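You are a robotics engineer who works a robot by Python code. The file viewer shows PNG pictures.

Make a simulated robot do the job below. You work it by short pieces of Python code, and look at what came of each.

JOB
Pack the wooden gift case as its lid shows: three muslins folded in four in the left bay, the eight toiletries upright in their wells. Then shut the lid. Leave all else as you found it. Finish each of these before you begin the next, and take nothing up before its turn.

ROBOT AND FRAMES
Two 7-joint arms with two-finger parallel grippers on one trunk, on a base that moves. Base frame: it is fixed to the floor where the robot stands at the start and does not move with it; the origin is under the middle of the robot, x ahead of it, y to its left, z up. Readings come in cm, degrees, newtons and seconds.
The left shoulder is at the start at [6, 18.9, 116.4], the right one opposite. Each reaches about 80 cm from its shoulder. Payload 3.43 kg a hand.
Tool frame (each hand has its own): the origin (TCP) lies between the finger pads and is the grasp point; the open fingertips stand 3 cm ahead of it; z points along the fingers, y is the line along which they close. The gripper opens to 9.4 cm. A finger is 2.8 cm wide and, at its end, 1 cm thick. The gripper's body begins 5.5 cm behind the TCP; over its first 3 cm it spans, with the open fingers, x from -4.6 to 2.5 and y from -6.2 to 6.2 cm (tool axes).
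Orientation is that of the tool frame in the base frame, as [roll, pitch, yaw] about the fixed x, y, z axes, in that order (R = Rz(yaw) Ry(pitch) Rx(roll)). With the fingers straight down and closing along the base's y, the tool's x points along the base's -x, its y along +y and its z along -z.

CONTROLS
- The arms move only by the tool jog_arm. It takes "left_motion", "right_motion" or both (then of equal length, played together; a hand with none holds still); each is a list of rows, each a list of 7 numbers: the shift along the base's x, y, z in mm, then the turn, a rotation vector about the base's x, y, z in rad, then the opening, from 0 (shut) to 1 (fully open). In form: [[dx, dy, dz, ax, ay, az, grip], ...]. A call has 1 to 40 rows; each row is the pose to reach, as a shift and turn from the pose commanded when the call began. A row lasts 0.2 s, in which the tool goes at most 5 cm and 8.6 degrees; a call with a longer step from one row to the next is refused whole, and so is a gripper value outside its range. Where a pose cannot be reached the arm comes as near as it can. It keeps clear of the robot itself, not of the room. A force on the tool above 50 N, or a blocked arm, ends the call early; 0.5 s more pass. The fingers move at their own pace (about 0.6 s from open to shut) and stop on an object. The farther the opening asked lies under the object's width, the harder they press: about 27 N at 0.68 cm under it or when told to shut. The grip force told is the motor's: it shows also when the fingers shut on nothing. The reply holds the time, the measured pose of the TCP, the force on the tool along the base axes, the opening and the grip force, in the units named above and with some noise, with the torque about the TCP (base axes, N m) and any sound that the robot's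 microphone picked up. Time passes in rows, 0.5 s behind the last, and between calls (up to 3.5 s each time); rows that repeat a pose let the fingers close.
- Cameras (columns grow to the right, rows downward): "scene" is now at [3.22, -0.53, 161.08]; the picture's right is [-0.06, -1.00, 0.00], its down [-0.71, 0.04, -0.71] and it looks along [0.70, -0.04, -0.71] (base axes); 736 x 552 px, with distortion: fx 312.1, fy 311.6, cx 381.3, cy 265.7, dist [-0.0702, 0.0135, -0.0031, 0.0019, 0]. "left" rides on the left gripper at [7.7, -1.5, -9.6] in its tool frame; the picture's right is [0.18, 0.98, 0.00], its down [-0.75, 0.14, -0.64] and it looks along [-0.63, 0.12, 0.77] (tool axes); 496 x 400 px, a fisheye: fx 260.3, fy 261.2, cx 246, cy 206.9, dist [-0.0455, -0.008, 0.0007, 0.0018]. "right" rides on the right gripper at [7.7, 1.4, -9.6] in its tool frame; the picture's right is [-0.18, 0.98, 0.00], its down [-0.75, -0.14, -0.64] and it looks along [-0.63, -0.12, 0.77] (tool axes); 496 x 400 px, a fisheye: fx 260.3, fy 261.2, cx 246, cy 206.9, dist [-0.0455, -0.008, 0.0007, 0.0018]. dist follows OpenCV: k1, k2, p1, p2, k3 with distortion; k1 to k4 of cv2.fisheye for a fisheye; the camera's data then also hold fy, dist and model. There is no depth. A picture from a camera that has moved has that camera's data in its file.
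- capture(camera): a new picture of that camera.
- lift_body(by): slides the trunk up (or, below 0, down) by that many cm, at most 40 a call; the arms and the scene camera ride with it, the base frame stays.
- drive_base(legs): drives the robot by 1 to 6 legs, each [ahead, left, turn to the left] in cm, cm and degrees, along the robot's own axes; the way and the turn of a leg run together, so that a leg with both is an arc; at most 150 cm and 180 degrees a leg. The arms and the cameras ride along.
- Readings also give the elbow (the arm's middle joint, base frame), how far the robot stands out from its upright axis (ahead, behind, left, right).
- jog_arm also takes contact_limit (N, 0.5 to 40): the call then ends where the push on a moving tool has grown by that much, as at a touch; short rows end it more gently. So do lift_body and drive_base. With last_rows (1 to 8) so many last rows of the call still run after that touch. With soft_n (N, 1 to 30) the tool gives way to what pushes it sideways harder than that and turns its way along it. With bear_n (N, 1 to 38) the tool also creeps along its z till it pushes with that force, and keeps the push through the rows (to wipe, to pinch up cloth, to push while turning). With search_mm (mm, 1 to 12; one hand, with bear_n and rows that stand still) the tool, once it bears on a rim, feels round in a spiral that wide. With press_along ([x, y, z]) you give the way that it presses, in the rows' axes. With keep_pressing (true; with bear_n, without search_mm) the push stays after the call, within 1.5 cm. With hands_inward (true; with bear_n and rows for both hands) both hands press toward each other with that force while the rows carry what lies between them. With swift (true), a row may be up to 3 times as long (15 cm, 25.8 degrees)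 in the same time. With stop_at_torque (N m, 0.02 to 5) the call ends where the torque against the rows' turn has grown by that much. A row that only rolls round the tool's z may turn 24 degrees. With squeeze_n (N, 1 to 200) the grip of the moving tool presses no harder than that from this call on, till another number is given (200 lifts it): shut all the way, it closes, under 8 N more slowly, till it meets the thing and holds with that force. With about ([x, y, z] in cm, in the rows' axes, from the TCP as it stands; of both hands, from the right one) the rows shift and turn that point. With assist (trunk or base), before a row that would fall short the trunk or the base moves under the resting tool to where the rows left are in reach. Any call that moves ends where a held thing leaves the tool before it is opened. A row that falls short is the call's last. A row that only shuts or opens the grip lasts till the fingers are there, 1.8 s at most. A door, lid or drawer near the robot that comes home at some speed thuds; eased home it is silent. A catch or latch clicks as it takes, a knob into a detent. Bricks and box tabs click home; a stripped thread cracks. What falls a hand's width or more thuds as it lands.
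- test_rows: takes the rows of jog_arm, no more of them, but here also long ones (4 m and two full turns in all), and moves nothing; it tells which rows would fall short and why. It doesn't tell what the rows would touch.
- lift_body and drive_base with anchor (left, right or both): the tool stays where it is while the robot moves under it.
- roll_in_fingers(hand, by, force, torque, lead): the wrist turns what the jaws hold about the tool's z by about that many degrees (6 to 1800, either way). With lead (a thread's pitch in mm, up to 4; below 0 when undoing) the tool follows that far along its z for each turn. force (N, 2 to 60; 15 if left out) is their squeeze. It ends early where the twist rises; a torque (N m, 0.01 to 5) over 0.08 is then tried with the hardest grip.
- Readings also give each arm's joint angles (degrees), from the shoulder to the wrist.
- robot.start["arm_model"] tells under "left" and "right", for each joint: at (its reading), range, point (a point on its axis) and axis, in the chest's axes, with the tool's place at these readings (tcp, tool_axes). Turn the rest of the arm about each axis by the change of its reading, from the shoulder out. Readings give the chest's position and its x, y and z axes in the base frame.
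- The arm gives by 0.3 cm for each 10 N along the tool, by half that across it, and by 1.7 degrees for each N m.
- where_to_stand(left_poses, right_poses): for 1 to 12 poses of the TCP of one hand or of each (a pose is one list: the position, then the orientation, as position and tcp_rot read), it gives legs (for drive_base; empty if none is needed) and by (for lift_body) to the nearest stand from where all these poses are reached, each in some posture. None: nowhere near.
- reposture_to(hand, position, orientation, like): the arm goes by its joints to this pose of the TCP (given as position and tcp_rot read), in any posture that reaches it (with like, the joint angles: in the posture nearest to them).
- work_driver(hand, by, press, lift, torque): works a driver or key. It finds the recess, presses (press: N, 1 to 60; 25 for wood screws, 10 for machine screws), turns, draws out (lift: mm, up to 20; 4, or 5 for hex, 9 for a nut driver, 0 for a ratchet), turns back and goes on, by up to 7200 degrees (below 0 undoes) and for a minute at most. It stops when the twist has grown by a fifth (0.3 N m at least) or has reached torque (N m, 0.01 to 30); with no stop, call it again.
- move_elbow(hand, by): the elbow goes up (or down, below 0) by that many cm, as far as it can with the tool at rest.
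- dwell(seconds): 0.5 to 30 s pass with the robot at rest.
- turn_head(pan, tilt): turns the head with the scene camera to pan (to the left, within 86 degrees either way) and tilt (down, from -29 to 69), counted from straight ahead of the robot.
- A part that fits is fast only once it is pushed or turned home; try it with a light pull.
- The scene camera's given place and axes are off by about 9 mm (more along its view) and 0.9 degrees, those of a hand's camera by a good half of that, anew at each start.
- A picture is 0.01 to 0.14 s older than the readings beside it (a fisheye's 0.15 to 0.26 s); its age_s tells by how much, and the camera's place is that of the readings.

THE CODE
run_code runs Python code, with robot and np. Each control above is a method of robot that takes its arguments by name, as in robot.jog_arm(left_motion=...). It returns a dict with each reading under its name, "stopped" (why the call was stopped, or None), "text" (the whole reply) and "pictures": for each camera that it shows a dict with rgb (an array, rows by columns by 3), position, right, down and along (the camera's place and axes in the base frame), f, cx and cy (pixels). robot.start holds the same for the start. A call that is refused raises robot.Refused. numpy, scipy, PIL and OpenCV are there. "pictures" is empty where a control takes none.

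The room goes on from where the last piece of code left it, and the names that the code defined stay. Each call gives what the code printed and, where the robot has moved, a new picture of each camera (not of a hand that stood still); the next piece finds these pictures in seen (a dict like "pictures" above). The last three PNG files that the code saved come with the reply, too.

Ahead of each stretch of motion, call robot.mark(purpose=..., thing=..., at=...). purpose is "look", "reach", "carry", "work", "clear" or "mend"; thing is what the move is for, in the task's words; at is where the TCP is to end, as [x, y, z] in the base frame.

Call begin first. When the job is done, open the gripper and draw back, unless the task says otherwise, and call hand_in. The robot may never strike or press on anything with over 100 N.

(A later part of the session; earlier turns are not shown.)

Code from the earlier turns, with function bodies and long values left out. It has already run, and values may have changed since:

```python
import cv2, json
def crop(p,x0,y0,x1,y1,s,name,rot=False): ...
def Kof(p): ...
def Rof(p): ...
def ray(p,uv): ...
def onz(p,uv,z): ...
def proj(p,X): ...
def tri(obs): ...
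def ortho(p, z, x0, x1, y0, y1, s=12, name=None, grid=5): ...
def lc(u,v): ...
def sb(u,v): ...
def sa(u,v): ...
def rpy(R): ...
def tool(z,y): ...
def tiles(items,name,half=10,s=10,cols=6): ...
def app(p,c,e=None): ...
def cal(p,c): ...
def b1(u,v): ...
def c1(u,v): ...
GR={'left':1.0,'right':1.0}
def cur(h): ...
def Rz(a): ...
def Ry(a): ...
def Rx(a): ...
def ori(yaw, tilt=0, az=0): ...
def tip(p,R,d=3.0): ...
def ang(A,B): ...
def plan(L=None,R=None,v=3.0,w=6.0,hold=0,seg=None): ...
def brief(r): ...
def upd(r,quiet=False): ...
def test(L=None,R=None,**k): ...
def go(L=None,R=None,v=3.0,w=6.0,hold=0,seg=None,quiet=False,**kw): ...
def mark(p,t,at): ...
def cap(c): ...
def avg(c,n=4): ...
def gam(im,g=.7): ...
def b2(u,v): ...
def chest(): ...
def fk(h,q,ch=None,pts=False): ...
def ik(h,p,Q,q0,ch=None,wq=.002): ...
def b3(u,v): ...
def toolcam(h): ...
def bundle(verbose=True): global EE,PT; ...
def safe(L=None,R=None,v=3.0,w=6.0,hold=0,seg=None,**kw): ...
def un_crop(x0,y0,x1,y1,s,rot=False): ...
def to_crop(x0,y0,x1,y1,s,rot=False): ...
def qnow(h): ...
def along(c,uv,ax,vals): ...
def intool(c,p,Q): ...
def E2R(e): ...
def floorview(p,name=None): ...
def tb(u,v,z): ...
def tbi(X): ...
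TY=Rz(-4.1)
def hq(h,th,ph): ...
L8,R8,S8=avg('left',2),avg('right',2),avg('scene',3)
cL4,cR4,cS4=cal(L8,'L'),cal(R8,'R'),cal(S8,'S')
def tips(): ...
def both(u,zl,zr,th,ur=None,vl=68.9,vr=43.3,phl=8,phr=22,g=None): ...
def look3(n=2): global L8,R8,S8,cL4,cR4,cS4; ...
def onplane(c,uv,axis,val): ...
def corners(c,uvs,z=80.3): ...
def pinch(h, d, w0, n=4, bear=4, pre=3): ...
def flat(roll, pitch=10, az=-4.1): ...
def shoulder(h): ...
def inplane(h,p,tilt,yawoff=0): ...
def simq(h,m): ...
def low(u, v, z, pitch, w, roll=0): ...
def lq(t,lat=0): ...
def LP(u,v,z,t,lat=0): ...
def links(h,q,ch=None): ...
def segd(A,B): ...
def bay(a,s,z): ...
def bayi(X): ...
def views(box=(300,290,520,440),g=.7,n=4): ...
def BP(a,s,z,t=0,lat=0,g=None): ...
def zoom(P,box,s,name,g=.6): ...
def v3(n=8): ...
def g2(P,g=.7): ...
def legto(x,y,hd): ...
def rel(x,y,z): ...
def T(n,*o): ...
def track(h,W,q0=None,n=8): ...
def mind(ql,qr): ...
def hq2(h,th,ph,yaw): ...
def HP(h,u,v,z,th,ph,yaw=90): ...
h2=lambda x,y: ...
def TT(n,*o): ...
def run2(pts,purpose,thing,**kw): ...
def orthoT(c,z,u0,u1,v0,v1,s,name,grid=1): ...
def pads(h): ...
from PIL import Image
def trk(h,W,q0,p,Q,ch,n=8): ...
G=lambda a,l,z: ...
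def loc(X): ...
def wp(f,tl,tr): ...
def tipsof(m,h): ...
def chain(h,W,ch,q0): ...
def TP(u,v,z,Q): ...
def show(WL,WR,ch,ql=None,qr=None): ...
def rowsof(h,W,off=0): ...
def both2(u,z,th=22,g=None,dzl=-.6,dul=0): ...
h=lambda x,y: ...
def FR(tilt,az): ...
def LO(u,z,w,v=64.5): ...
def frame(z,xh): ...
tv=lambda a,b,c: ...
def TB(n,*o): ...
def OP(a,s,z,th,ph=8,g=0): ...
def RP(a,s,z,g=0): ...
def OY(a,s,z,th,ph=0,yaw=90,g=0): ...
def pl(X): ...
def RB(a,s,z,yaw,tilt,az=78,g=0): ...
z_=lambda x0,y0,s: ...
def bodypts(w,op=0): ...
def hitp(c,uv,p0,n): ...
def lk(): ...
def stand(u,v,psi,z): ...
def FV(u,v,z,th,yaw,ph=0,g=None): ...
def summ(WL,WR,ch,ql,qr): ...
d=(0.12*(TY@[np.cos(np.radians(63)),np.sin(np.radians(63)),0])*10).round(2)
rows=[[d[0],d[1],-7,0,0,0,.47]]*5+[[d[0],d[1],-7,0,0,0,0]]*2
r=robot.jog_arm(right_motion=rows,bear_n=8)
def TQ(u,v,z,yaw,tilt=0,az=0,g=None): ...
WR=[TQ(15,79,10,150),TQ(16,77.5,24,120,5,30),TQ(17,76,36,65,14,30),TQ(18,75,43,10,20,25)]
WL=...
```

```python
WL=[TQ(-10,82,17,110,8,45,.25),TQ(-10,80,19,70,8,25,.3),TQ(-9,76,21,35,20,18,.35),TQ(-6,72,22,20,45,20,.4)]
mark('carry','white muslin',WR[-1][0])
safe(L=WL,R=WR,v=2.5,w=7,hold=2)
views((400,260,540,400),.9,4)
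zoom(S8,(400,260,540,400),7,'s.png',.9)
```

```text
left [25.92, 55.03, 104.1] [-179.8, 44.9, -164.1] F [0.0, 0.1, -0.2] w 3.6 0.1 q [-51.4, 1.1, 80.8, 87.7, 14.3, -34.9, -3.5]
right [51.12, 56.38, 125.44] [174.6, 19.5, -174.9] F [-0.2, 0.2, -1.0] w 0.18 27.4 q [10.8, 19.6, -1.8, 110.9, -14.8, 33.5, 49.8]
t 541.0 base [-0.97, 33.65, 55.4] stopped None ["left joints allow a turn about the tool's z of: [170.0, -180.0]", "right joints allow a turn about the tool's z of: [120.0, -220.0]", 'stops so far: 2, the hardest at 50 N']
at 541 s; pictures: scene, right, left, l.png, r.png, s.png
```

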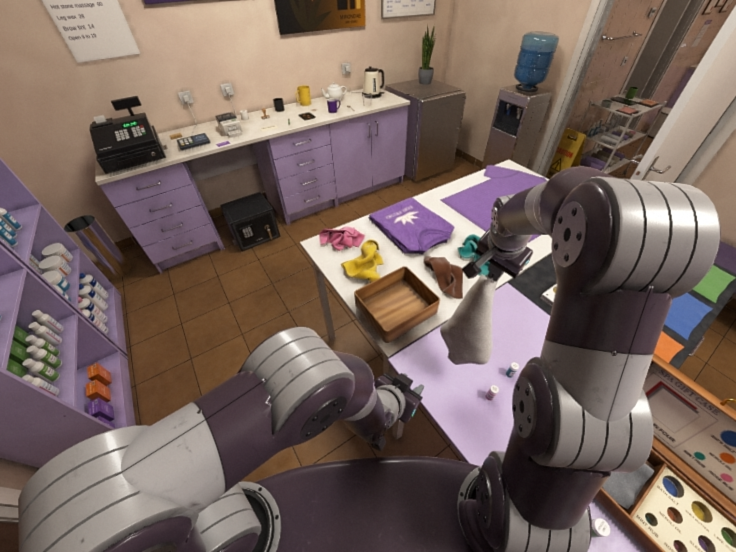

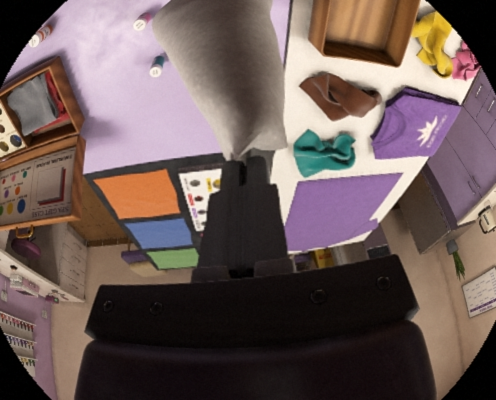

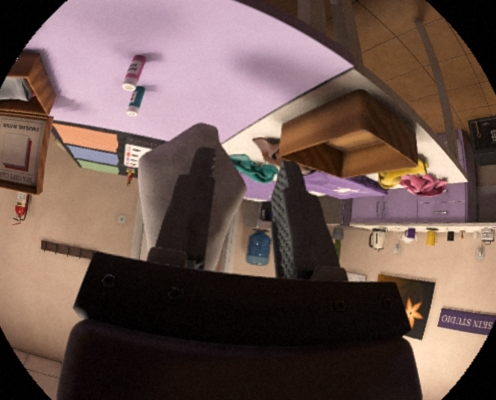

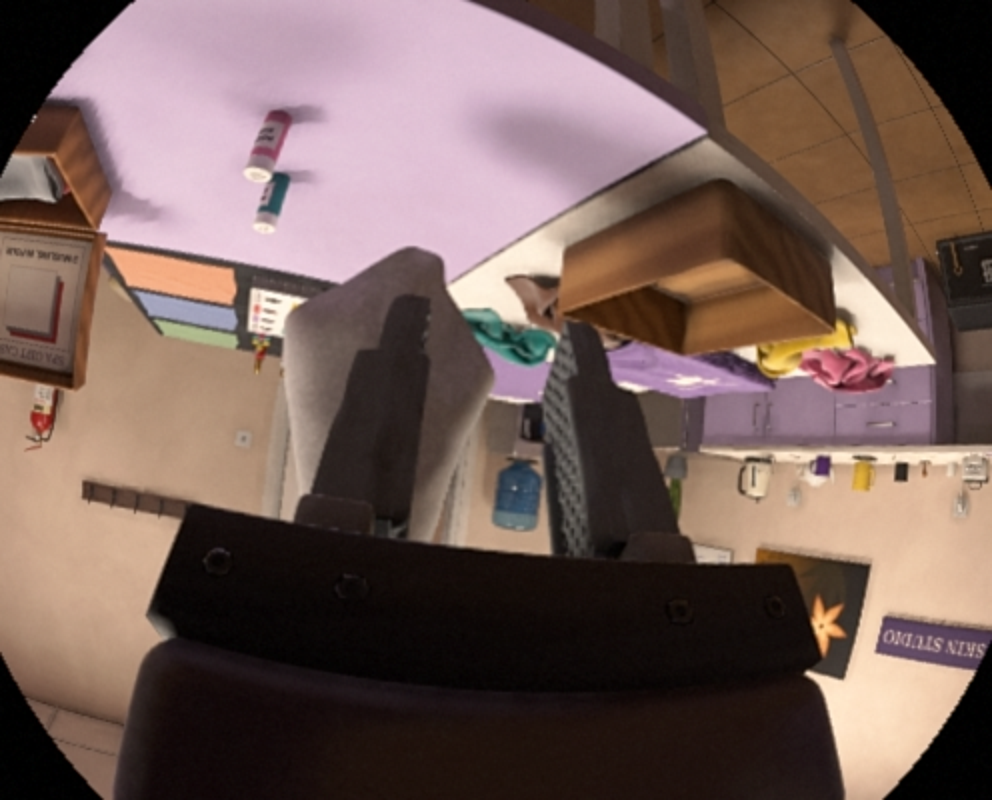

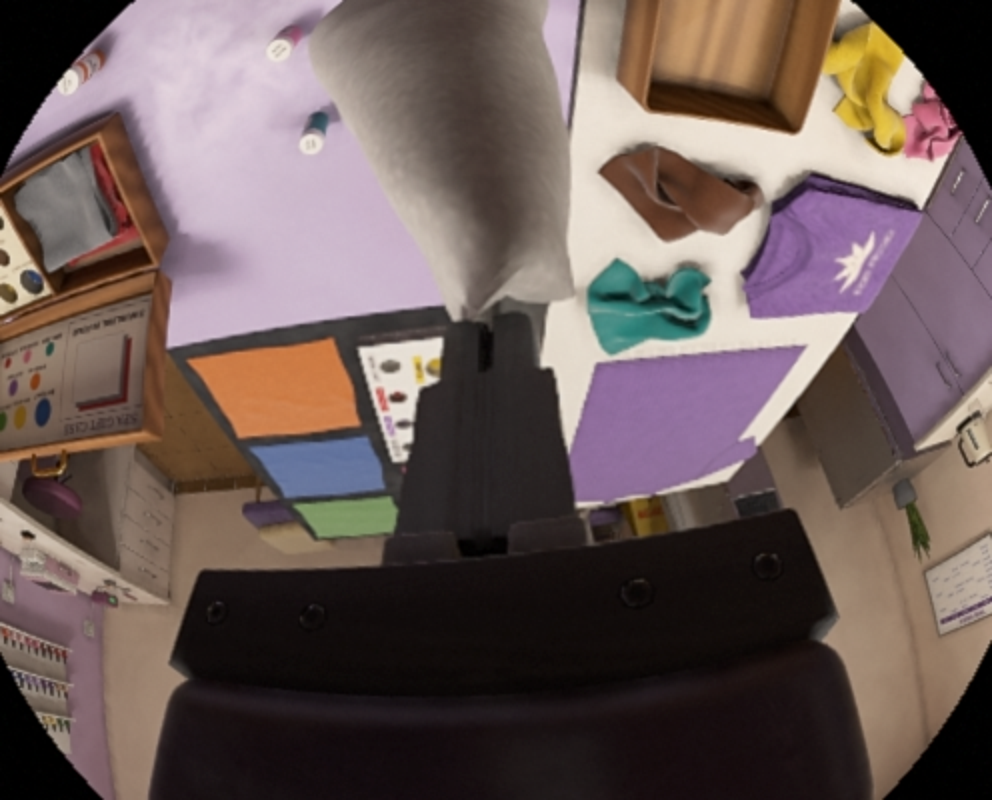

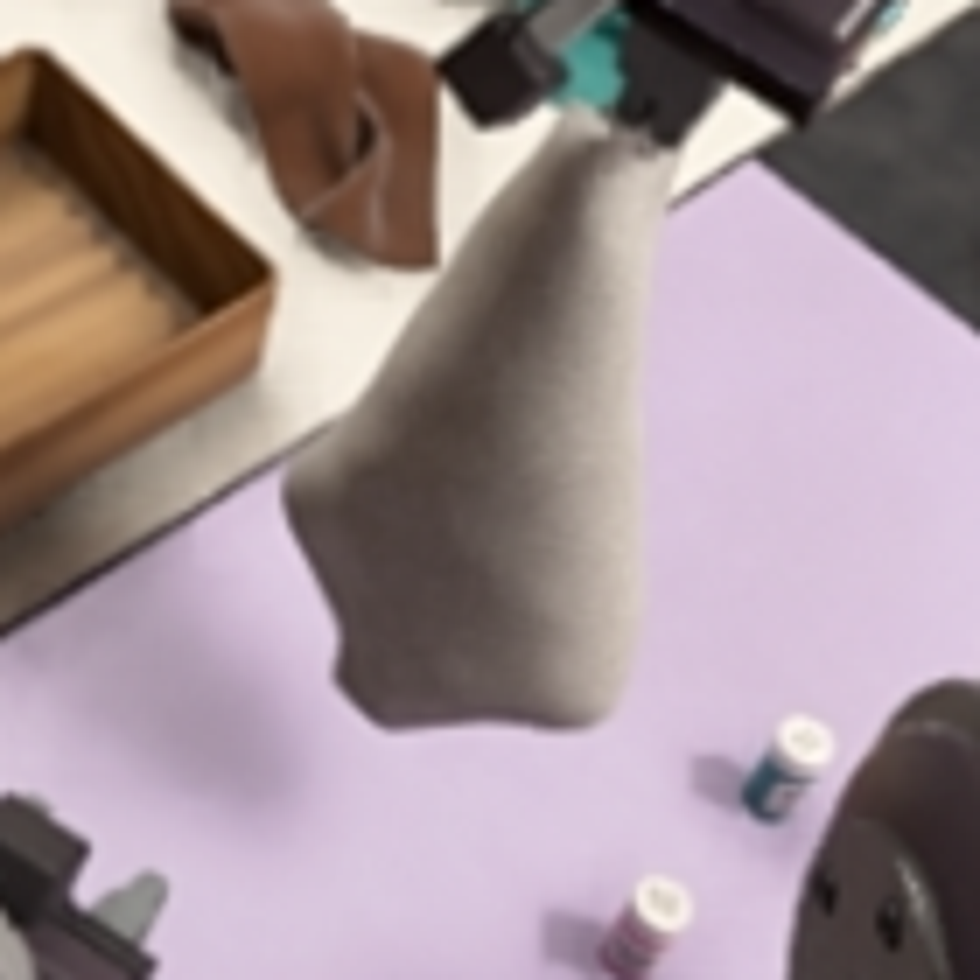

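```python
look3(8)
zoom(R8,(200,110,310,200),9,'r.png',.7)
zoom(L8,(125,110,265,285),6,'l.png',.6)
zoom(S8,(465,260,515,310),18,'s.png',.7)
fs=z_(400,260,7)
TT('bottom',(cL4,h(415,247)),(cS4,fs(380,725)))
TT('left bump',(cL4,h(493,385)),(cS4,fs(283,485)))
TT('right bump',(cL4,h(285,330)),(cS4,fs(620,700)),(cR4,h(312,40)))
tips()
```

```text
bottom [10.5 73.1 12.5] 4.4
left bump [10.8 80.5 20.1] 0.9
right bump [14.9 66.8 18.6] 4.5
left tip [-6. 72. 22.]
right tip [18.  74.8 42.6]
at 543 s; pictures: r.png, l.png, s.png
```

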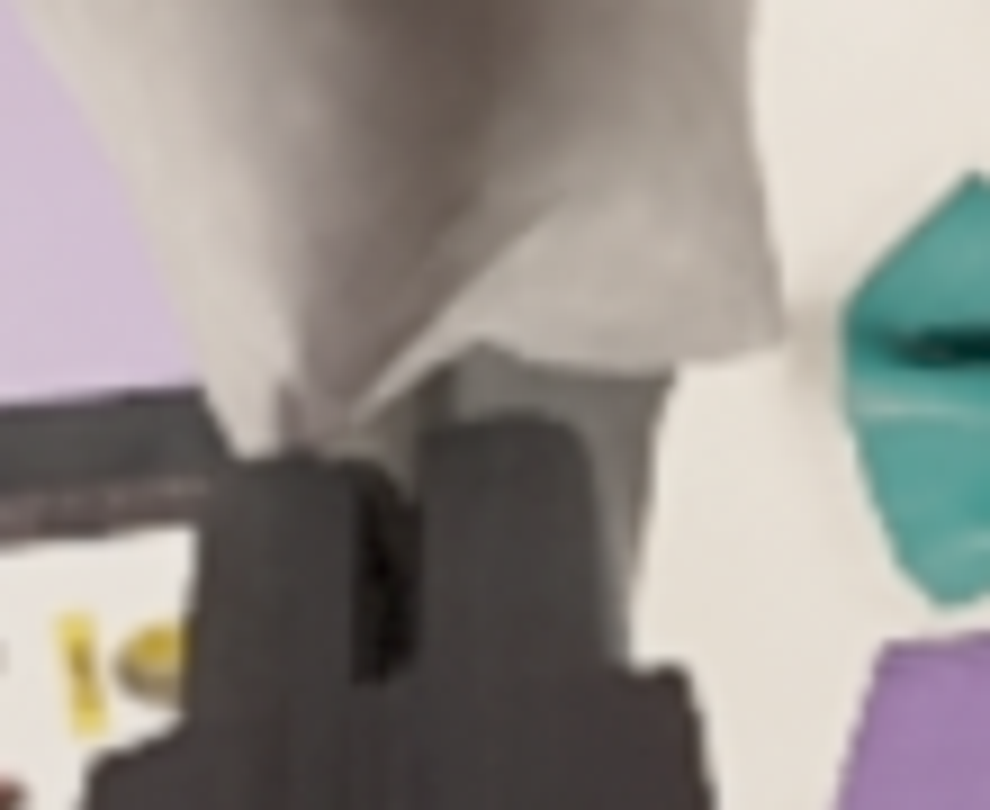

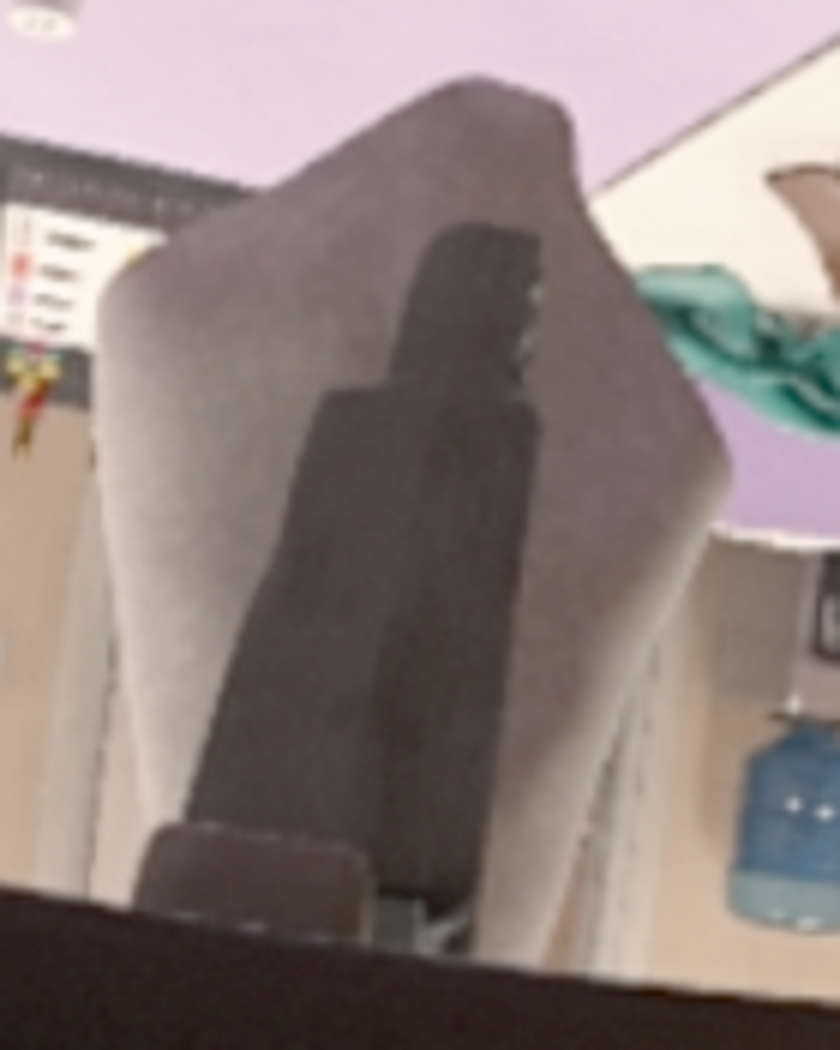

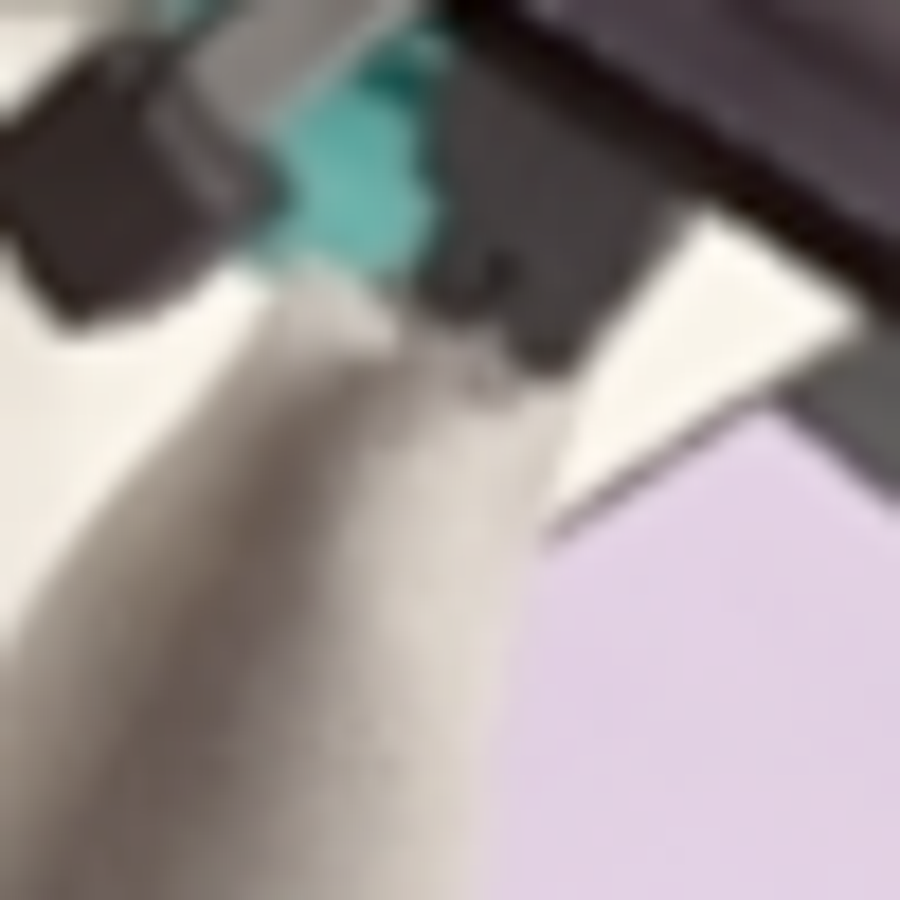

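```python
WR=[TQ(18,75,43.5,65,16,35),TQ(18,75,44,120,12,40),TQ(18,75,44.5,175,10,45)]
mark('carry','white muslin',WR[-1][0])
safe(R=WR,v=2.5,w=7,hold=4)
views((400,260,540,400),.9,4)
zoom(S8,(420,260,540,390),8,'s.png',.9)
```

```text
left [25.94, 55.04, 104.11] [-179.8, 44.9, -164.1] F [0.0, 0.0, -0.3] w 3.6 0.1 q [-51.4, 1.1, 80.8, 87.7, 14.3, -34.8, -3.4]
right [51.59, 56.62, 127.44] [-172.0, -6.3, -9.9] F [-0.5, -0.3, -0.8] w 0.21 26.9 q [14.9, 23.2, -2.9, 99.6, 0.3, 49.8, -130.1]
t 549.8 base [-0.96, 33.65, 55.4] stopped None ["right joints allow a turn about the tool's z of: [300.0, -40.0]", 'stops so far: 2, the hardest at 50 N']
at 550 s; pictures: scene, right, l.png, r.png, s.png
```

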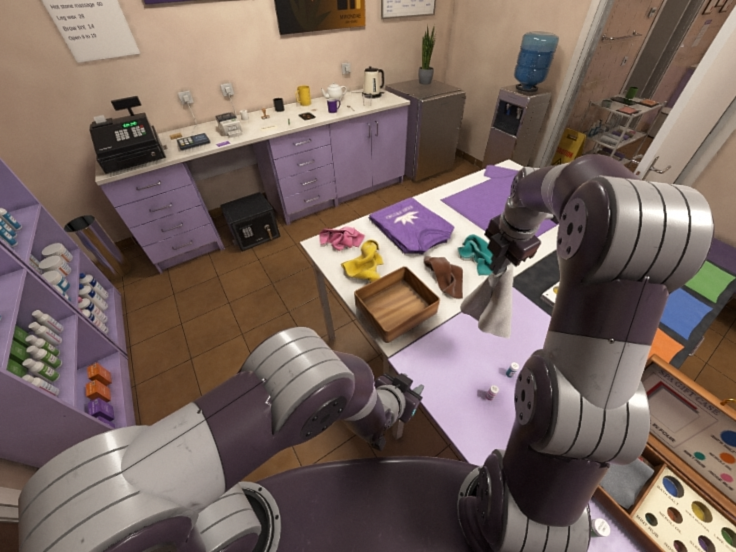

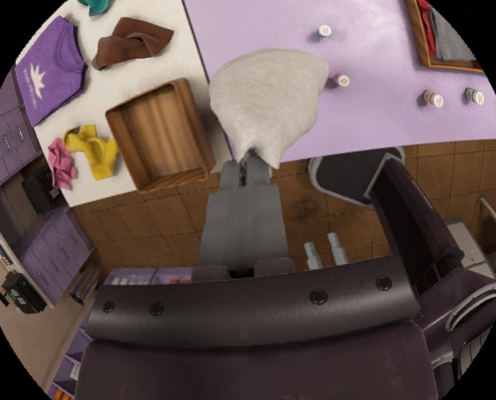

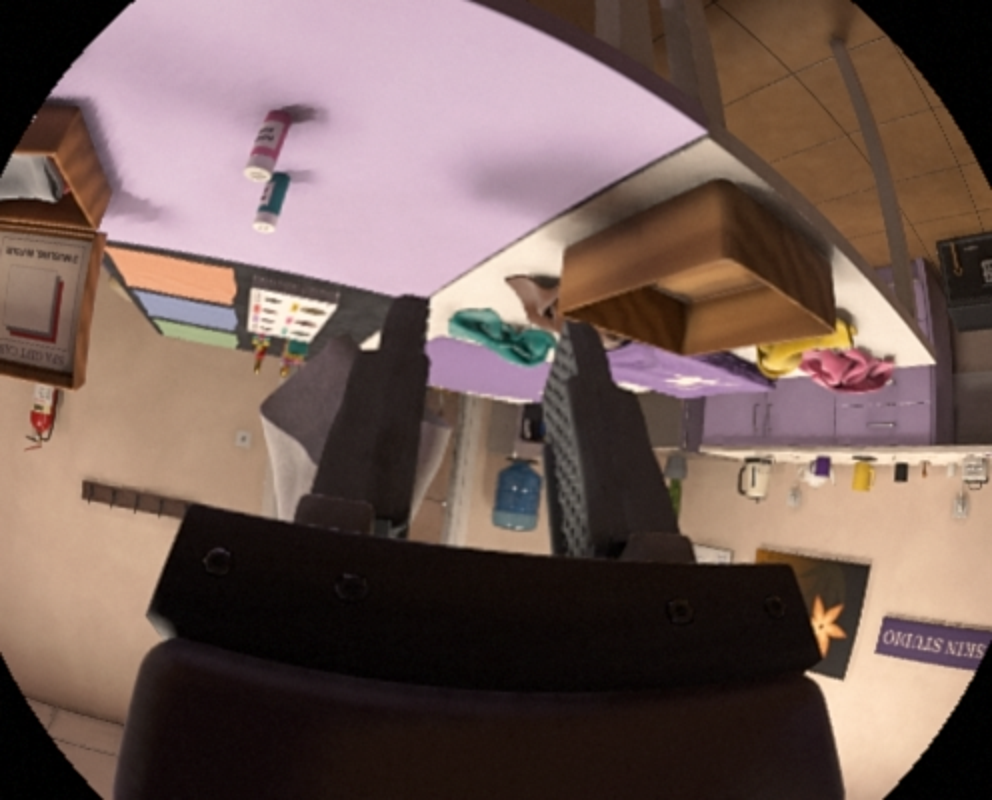

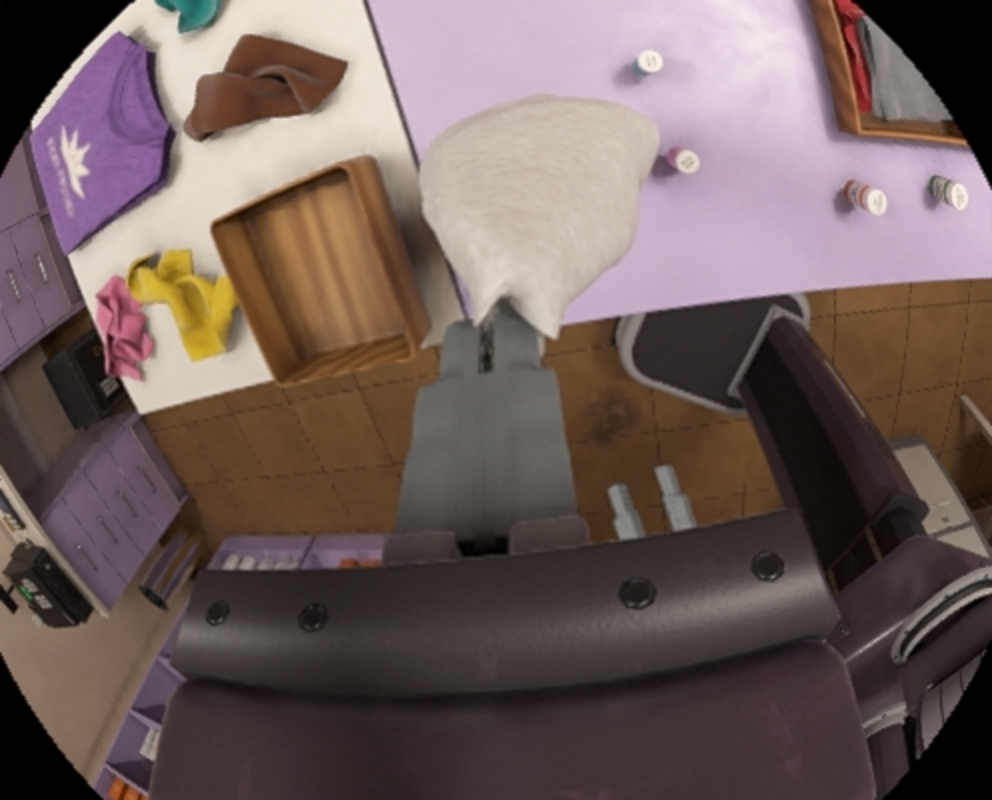

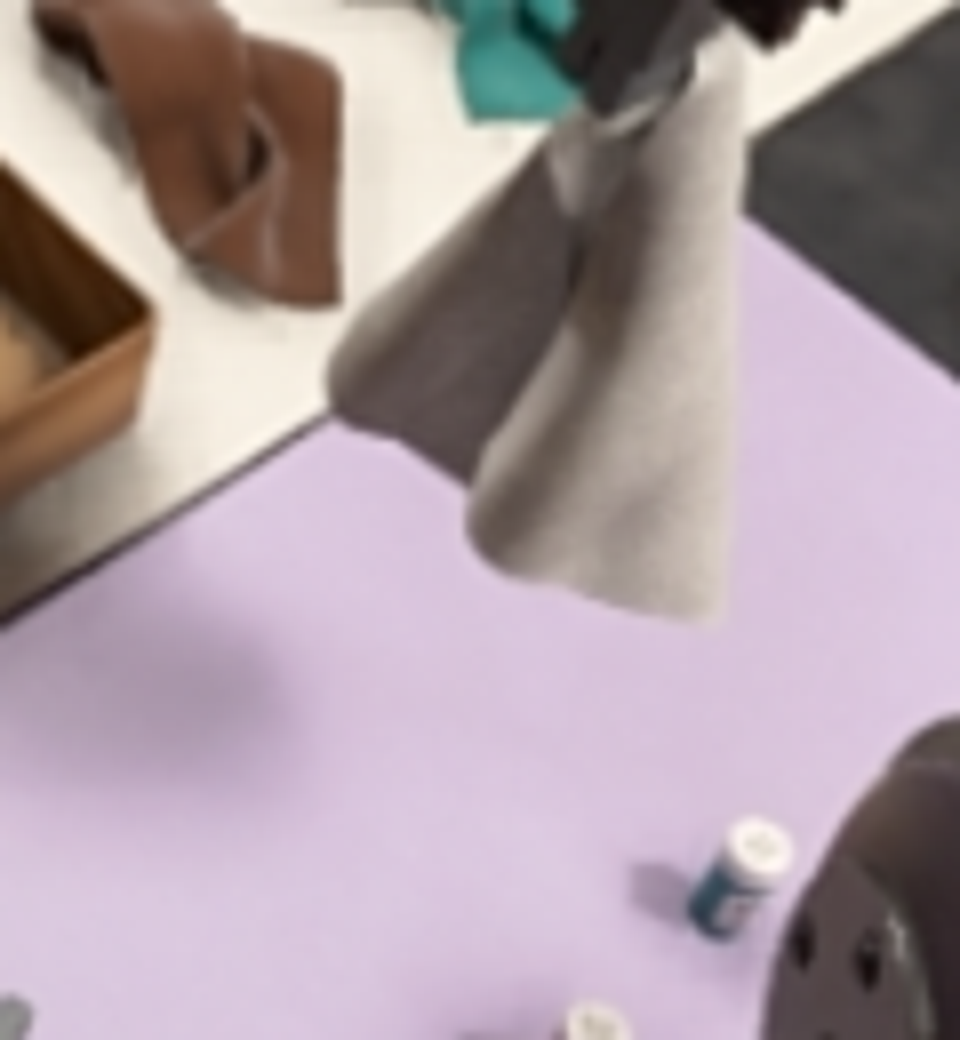

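```python
look3(10)
zoom(R8,(195,35,345,200),6,'r.png',1.2)
zoom(L8,(120,150,240,275),8,'l.png',.6)
zoom(S8,(455,255,525,345),12,'s.png',.8)
```

```text
at 551 s; pictures: r.png, l.png, s.png
```

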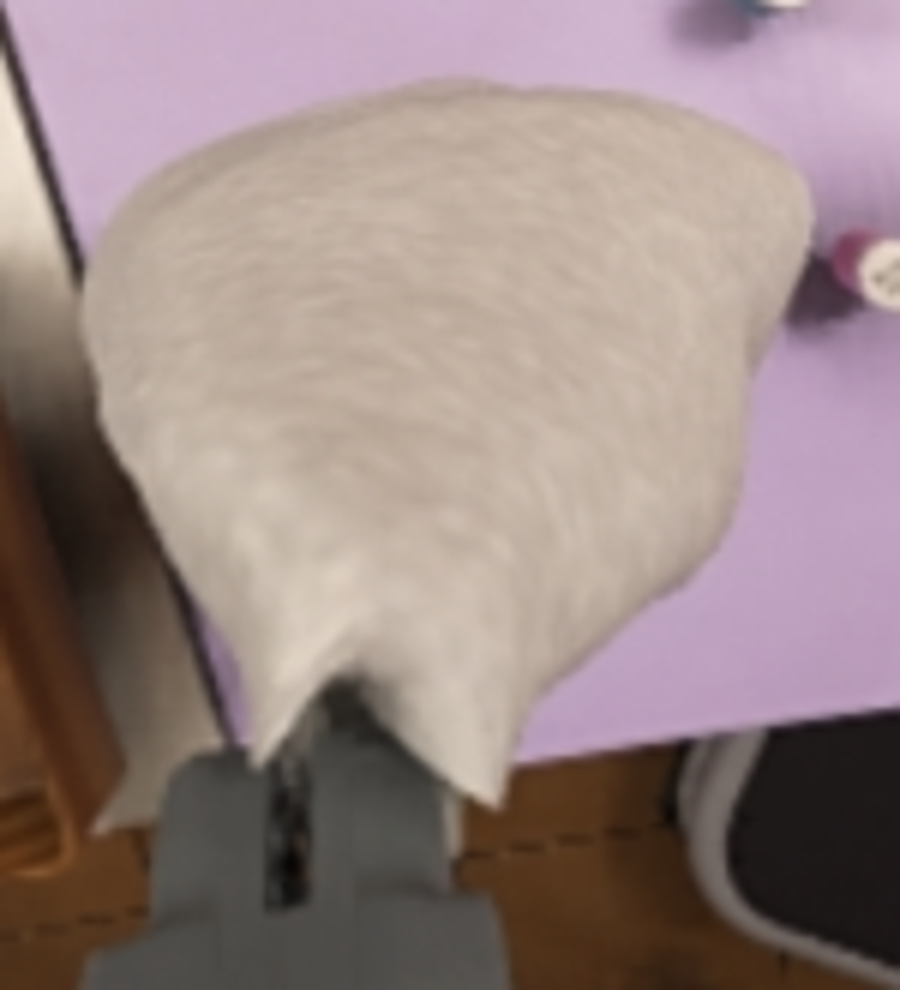

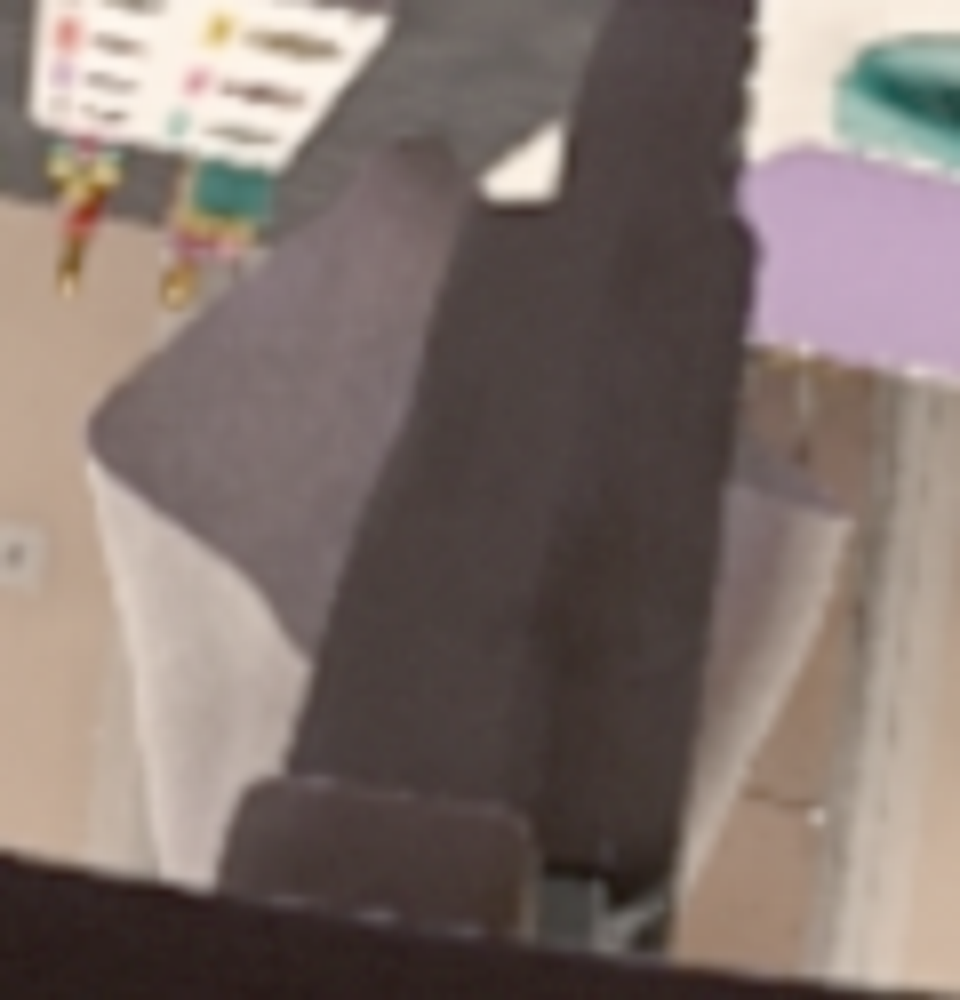

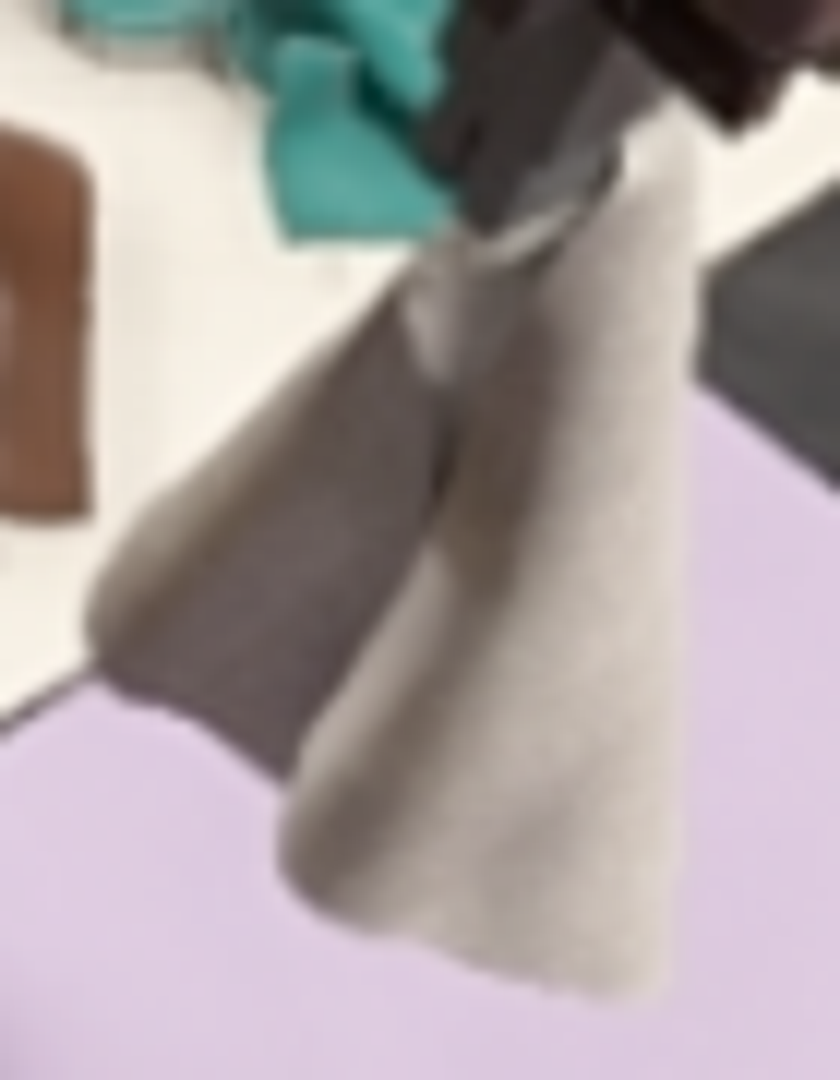

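```python
fs=z_(455,255,12);fl=z_(120,150,8);fr=z_(195,35,6)
TT('left bump',(cL4,fl(850,515)),(cS4,fs(85,620)))
TT('right bump',(cL4,fl(90,440)),(cS4,fs(665,985)),(cR4,fr(810,215)))
TT('near bump',(cR4,fr(720,545)),(cS4,fs(295,885)))
TT('tail',(cR4,fr(95,832)),(cS4,fs(440,385)))
TT('tail',(cR4,fr(95,832)),(cS4,fs(405,285)))
TT('spike',(cR4,fr(498,808)),(cS4,fs(670,100)))
print(ray(cL4,fl(415,140)),tbi(cL4['position']));tips()
p,Q=cur('right');print(tbi(p+3*Q[:,2]),(TY.T@Q).round(2))
```

```text
left bump [19.7 81.7 22.7] 1.1
right bump [21.3 66.5 24. ] 3.7
near bump [14.8 70.8 28.2] 5.7
tail [17.3 76.  40.9] 30.1
tail [17.5 76.7 41.8] 17.5
spike [19.3 72.7 47.5] 3.2
[[ 0.97463979  0.08244891 -0.20803716]] [-19.   65.8  25.4]
left tip [-6. 72. 22.]
right tip [17.9 75.  44.5]
[17.9 75.  44.5] [[ 0.99 -0.08  0.12]
 [-0.1  -0.99  0.13]
 [ 0.11 -0.14 -0.98]]
at 551 s; pictures: none, as the robot has not moved
```

```python
def epi(ca,uv,cb,P,box,s,name,ds,g=.8):
    im=np.uint8(255*(np.clip(P['rgb'],0,255)/255.)**g);x0,y0,x1,y1=box
    im=np.array(Image.fromarray(im).crop(box).resize(((x1-x0)*s,(y1-y0)*s),Image.BICUBIC))
    for k,u_ in enumerate(uv):
        d=ray(ca,u_)[0]
        for t in ds:
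            X=np.array(ca['position'])+t*d;q=proj(cb,X);c=(int((q[0]-x0+.5)*s),int((q[1]-y0+.5)*s))
            cv2.circle(im,c,3,[(255,0,0),(0,160,0),(0,0,255)][k%3],-1);cv2.putText(im,'%g'%t,(c[0]+4,c[1]),0,.45,(255,255,0),1)
    Image.fromarray(im).save(name)
epi(cR4,[fr(95,832),fr(260,765),fr(460,850)],cS4,S8,(455,255,525,345),12,'s.png',[12,14,16,18,20,24,28,32])
print(proj(cS4,p+3*Q[:,2]),(proj(cS4,p+3*Q[:,2])-[455,255])*12)
zoom(R8,(195,135,295,200),11,'r.png',.8)
```

```text
[494.58039221 269.416816  ] [474.9647065  173.00179199]
at 551 s; pictures: s.png, r.png
```

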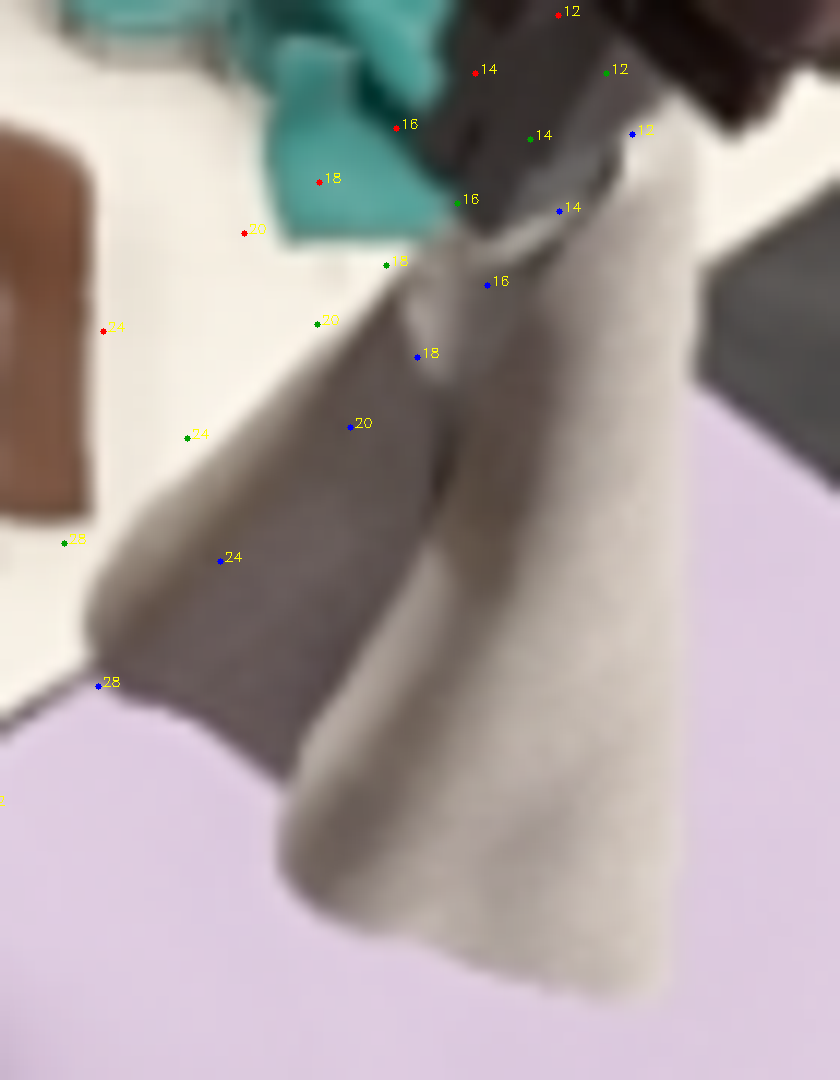

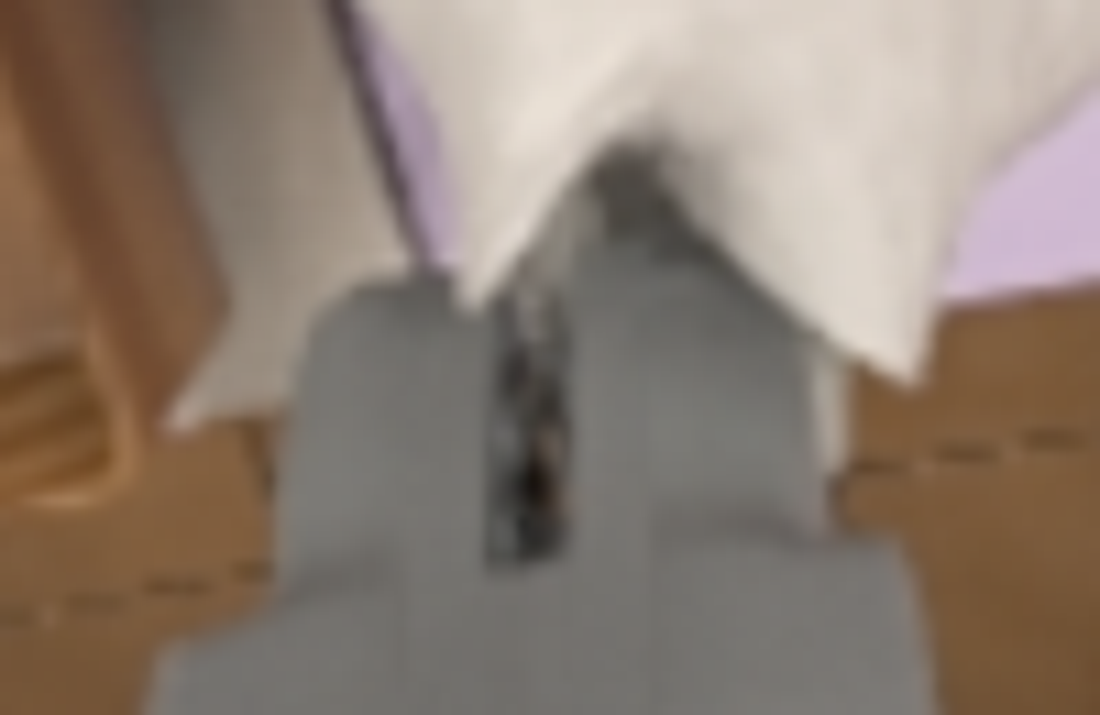

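```python
WL=[TQ(5,73.5,22,12,78,12,.75)]
show([w[:2] for w in WL],[cur('right')],chest())
mark('reach','white muslin',WL[-1][0])
safe(L=WL,v=2.5,w=6)
look3(8)
zoom(L8,(120,60,360,285),4,'l.png',.55)
zoom(S8,(435,255,525,375),8,'s.png',.8)
```

```text
[-48  33  83  53   0 -68   0] 0 [  15   23   -3   99    0   50 -130] 0 25.3
left [36.07, 55.89, 102.59] [179.9, 78.1, -172.1] F [-0.2, -0.1, -0.3] w 7.08 0.0 q [-48.1, 32.6, 85.0, 52.2, 0.6, -68.0, -0.1]
right [51.57, 56.59, 127.47] [-172.0, -6.3, -9.9] F [-0.2, -0.4, -0.5] w 0.21 26.7 q [14.9, 23.1, -2.9, 99.7, 0.3, 49.8, -130.1]
t 552.6 base [-0.97, 33.65, 55.4] stopped None ["left joints allow a turn about the tool's z of: [170.0, -170.0]", 'stops so far: 2, the hardest at 50 N']
at 553 s; pictures: scene, left, l.png, s.png
```

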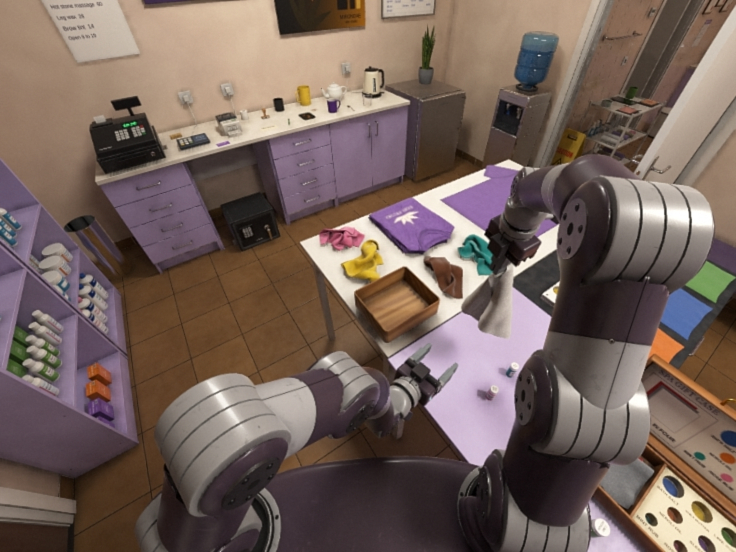

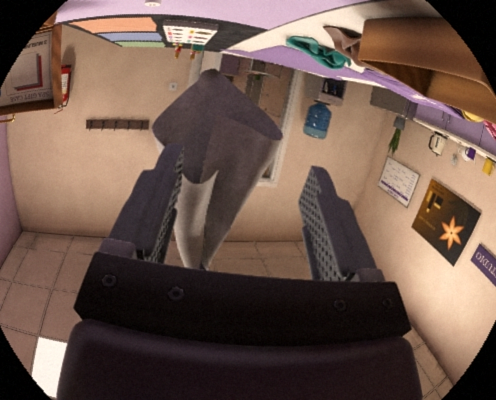

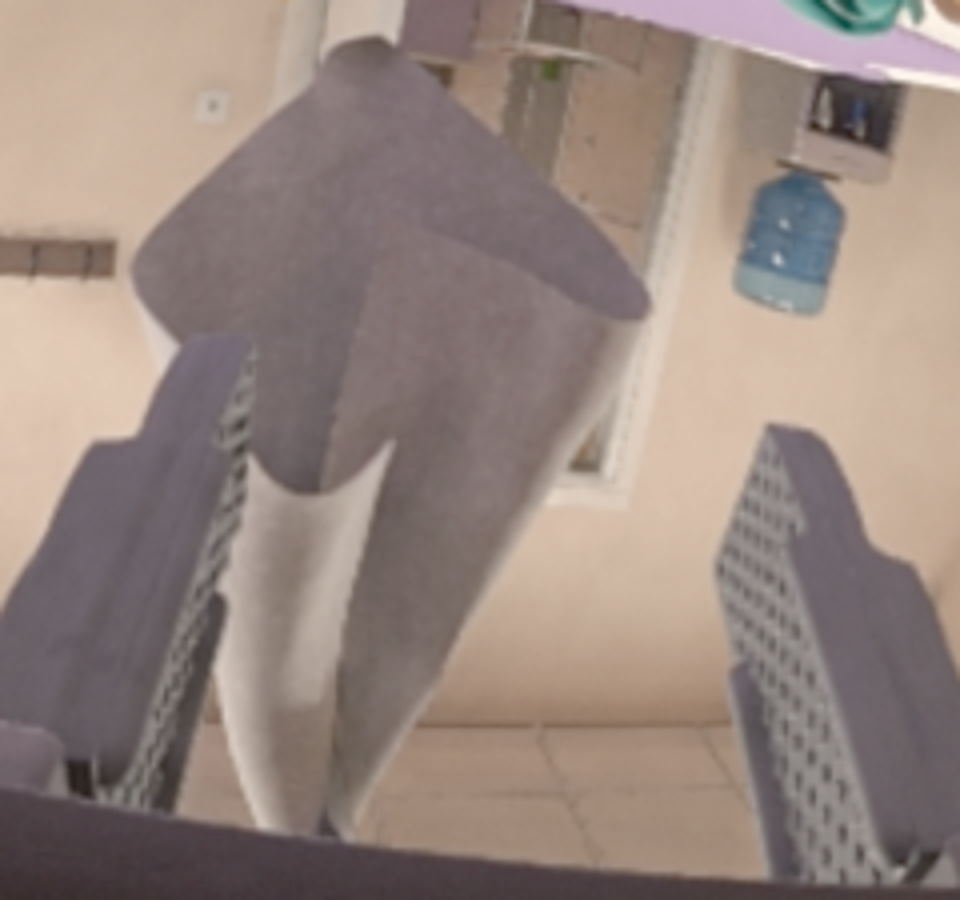

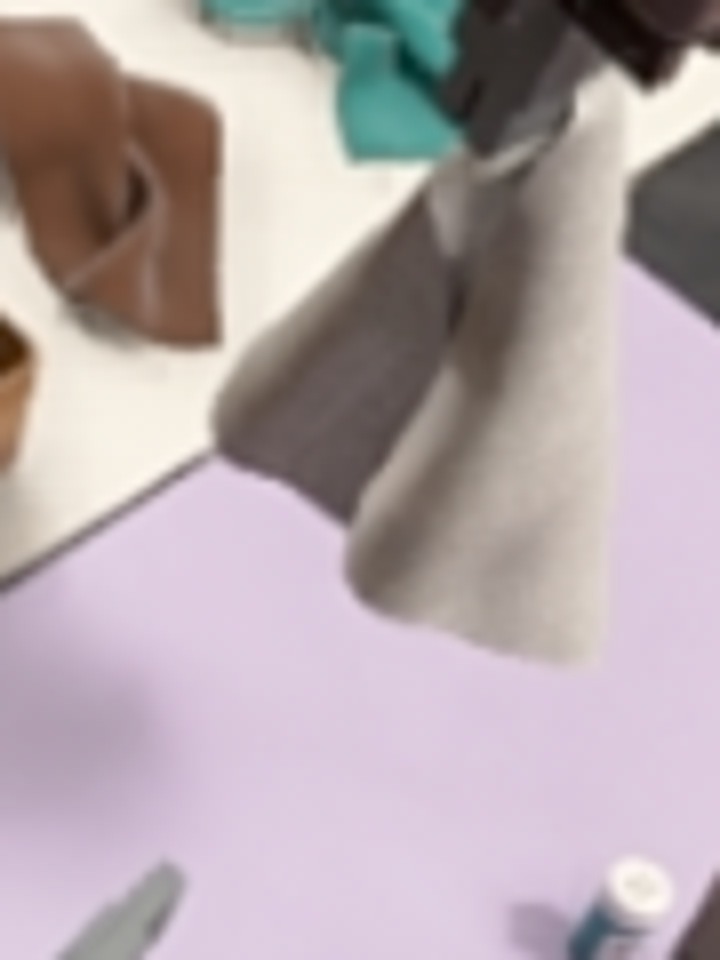

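```python
fl=z_(120,60,4);fs=z_(435,255,8)
im=np.clip((L8['rgb'].astype(float)-45)*4,0,255).astype(np.uint8)
Image.fromarray(im).crop((145,60,295,210)).resize((1050,1050),Image.BICUBIC).save('l.png')
TT('left bump',(cL4,fl(650,305)),(cS4,fs(213,420)))
TT('right bump',(cL4,fl(133,270)),(cS4,fs(597,660)),(cR4,fr(810,215)))
TT('near bump',(cL4,fl(315,494)),(cS4,fs(352,585)))
n=np.cross(ray(cL4,fl(590,312))[0],ray(cL4,fl(410,230))[0]);n/=np.linalg.norm(n)
for q in ((235,462),(285,480),(320,503),(348,524)):
    X=hitp(cS4,fs(*q),np.array(cL4['position']),n);print(tbi(X),((proj(cL4,X)-[120,60])*4).round())
epi(cL4,[fl(380,238),fl(392,440),fl(360,42)],cS4,S8,(455,275,525,355),12,'s.png',[20,22,24,26,28,30,32])
print(tbi(cL4['position']))
```

```text
left bump [19.5 81.6 22.4] 1.7
right bump [21.4 66.6 23.7] 4.0
near bump [15.2 72.1 27.3] 1.1
[18.7 79.5 22.7] [582. 307.]
[19.8 78.1 22.4] [525. 281.]
[20.3 76.8 22. ] [480. 260.]
[20.7 75.7 21.7] [442. 243.]
[-8.3 69.1 17. ]
at 553 s; pictures: l.png, s.png
```

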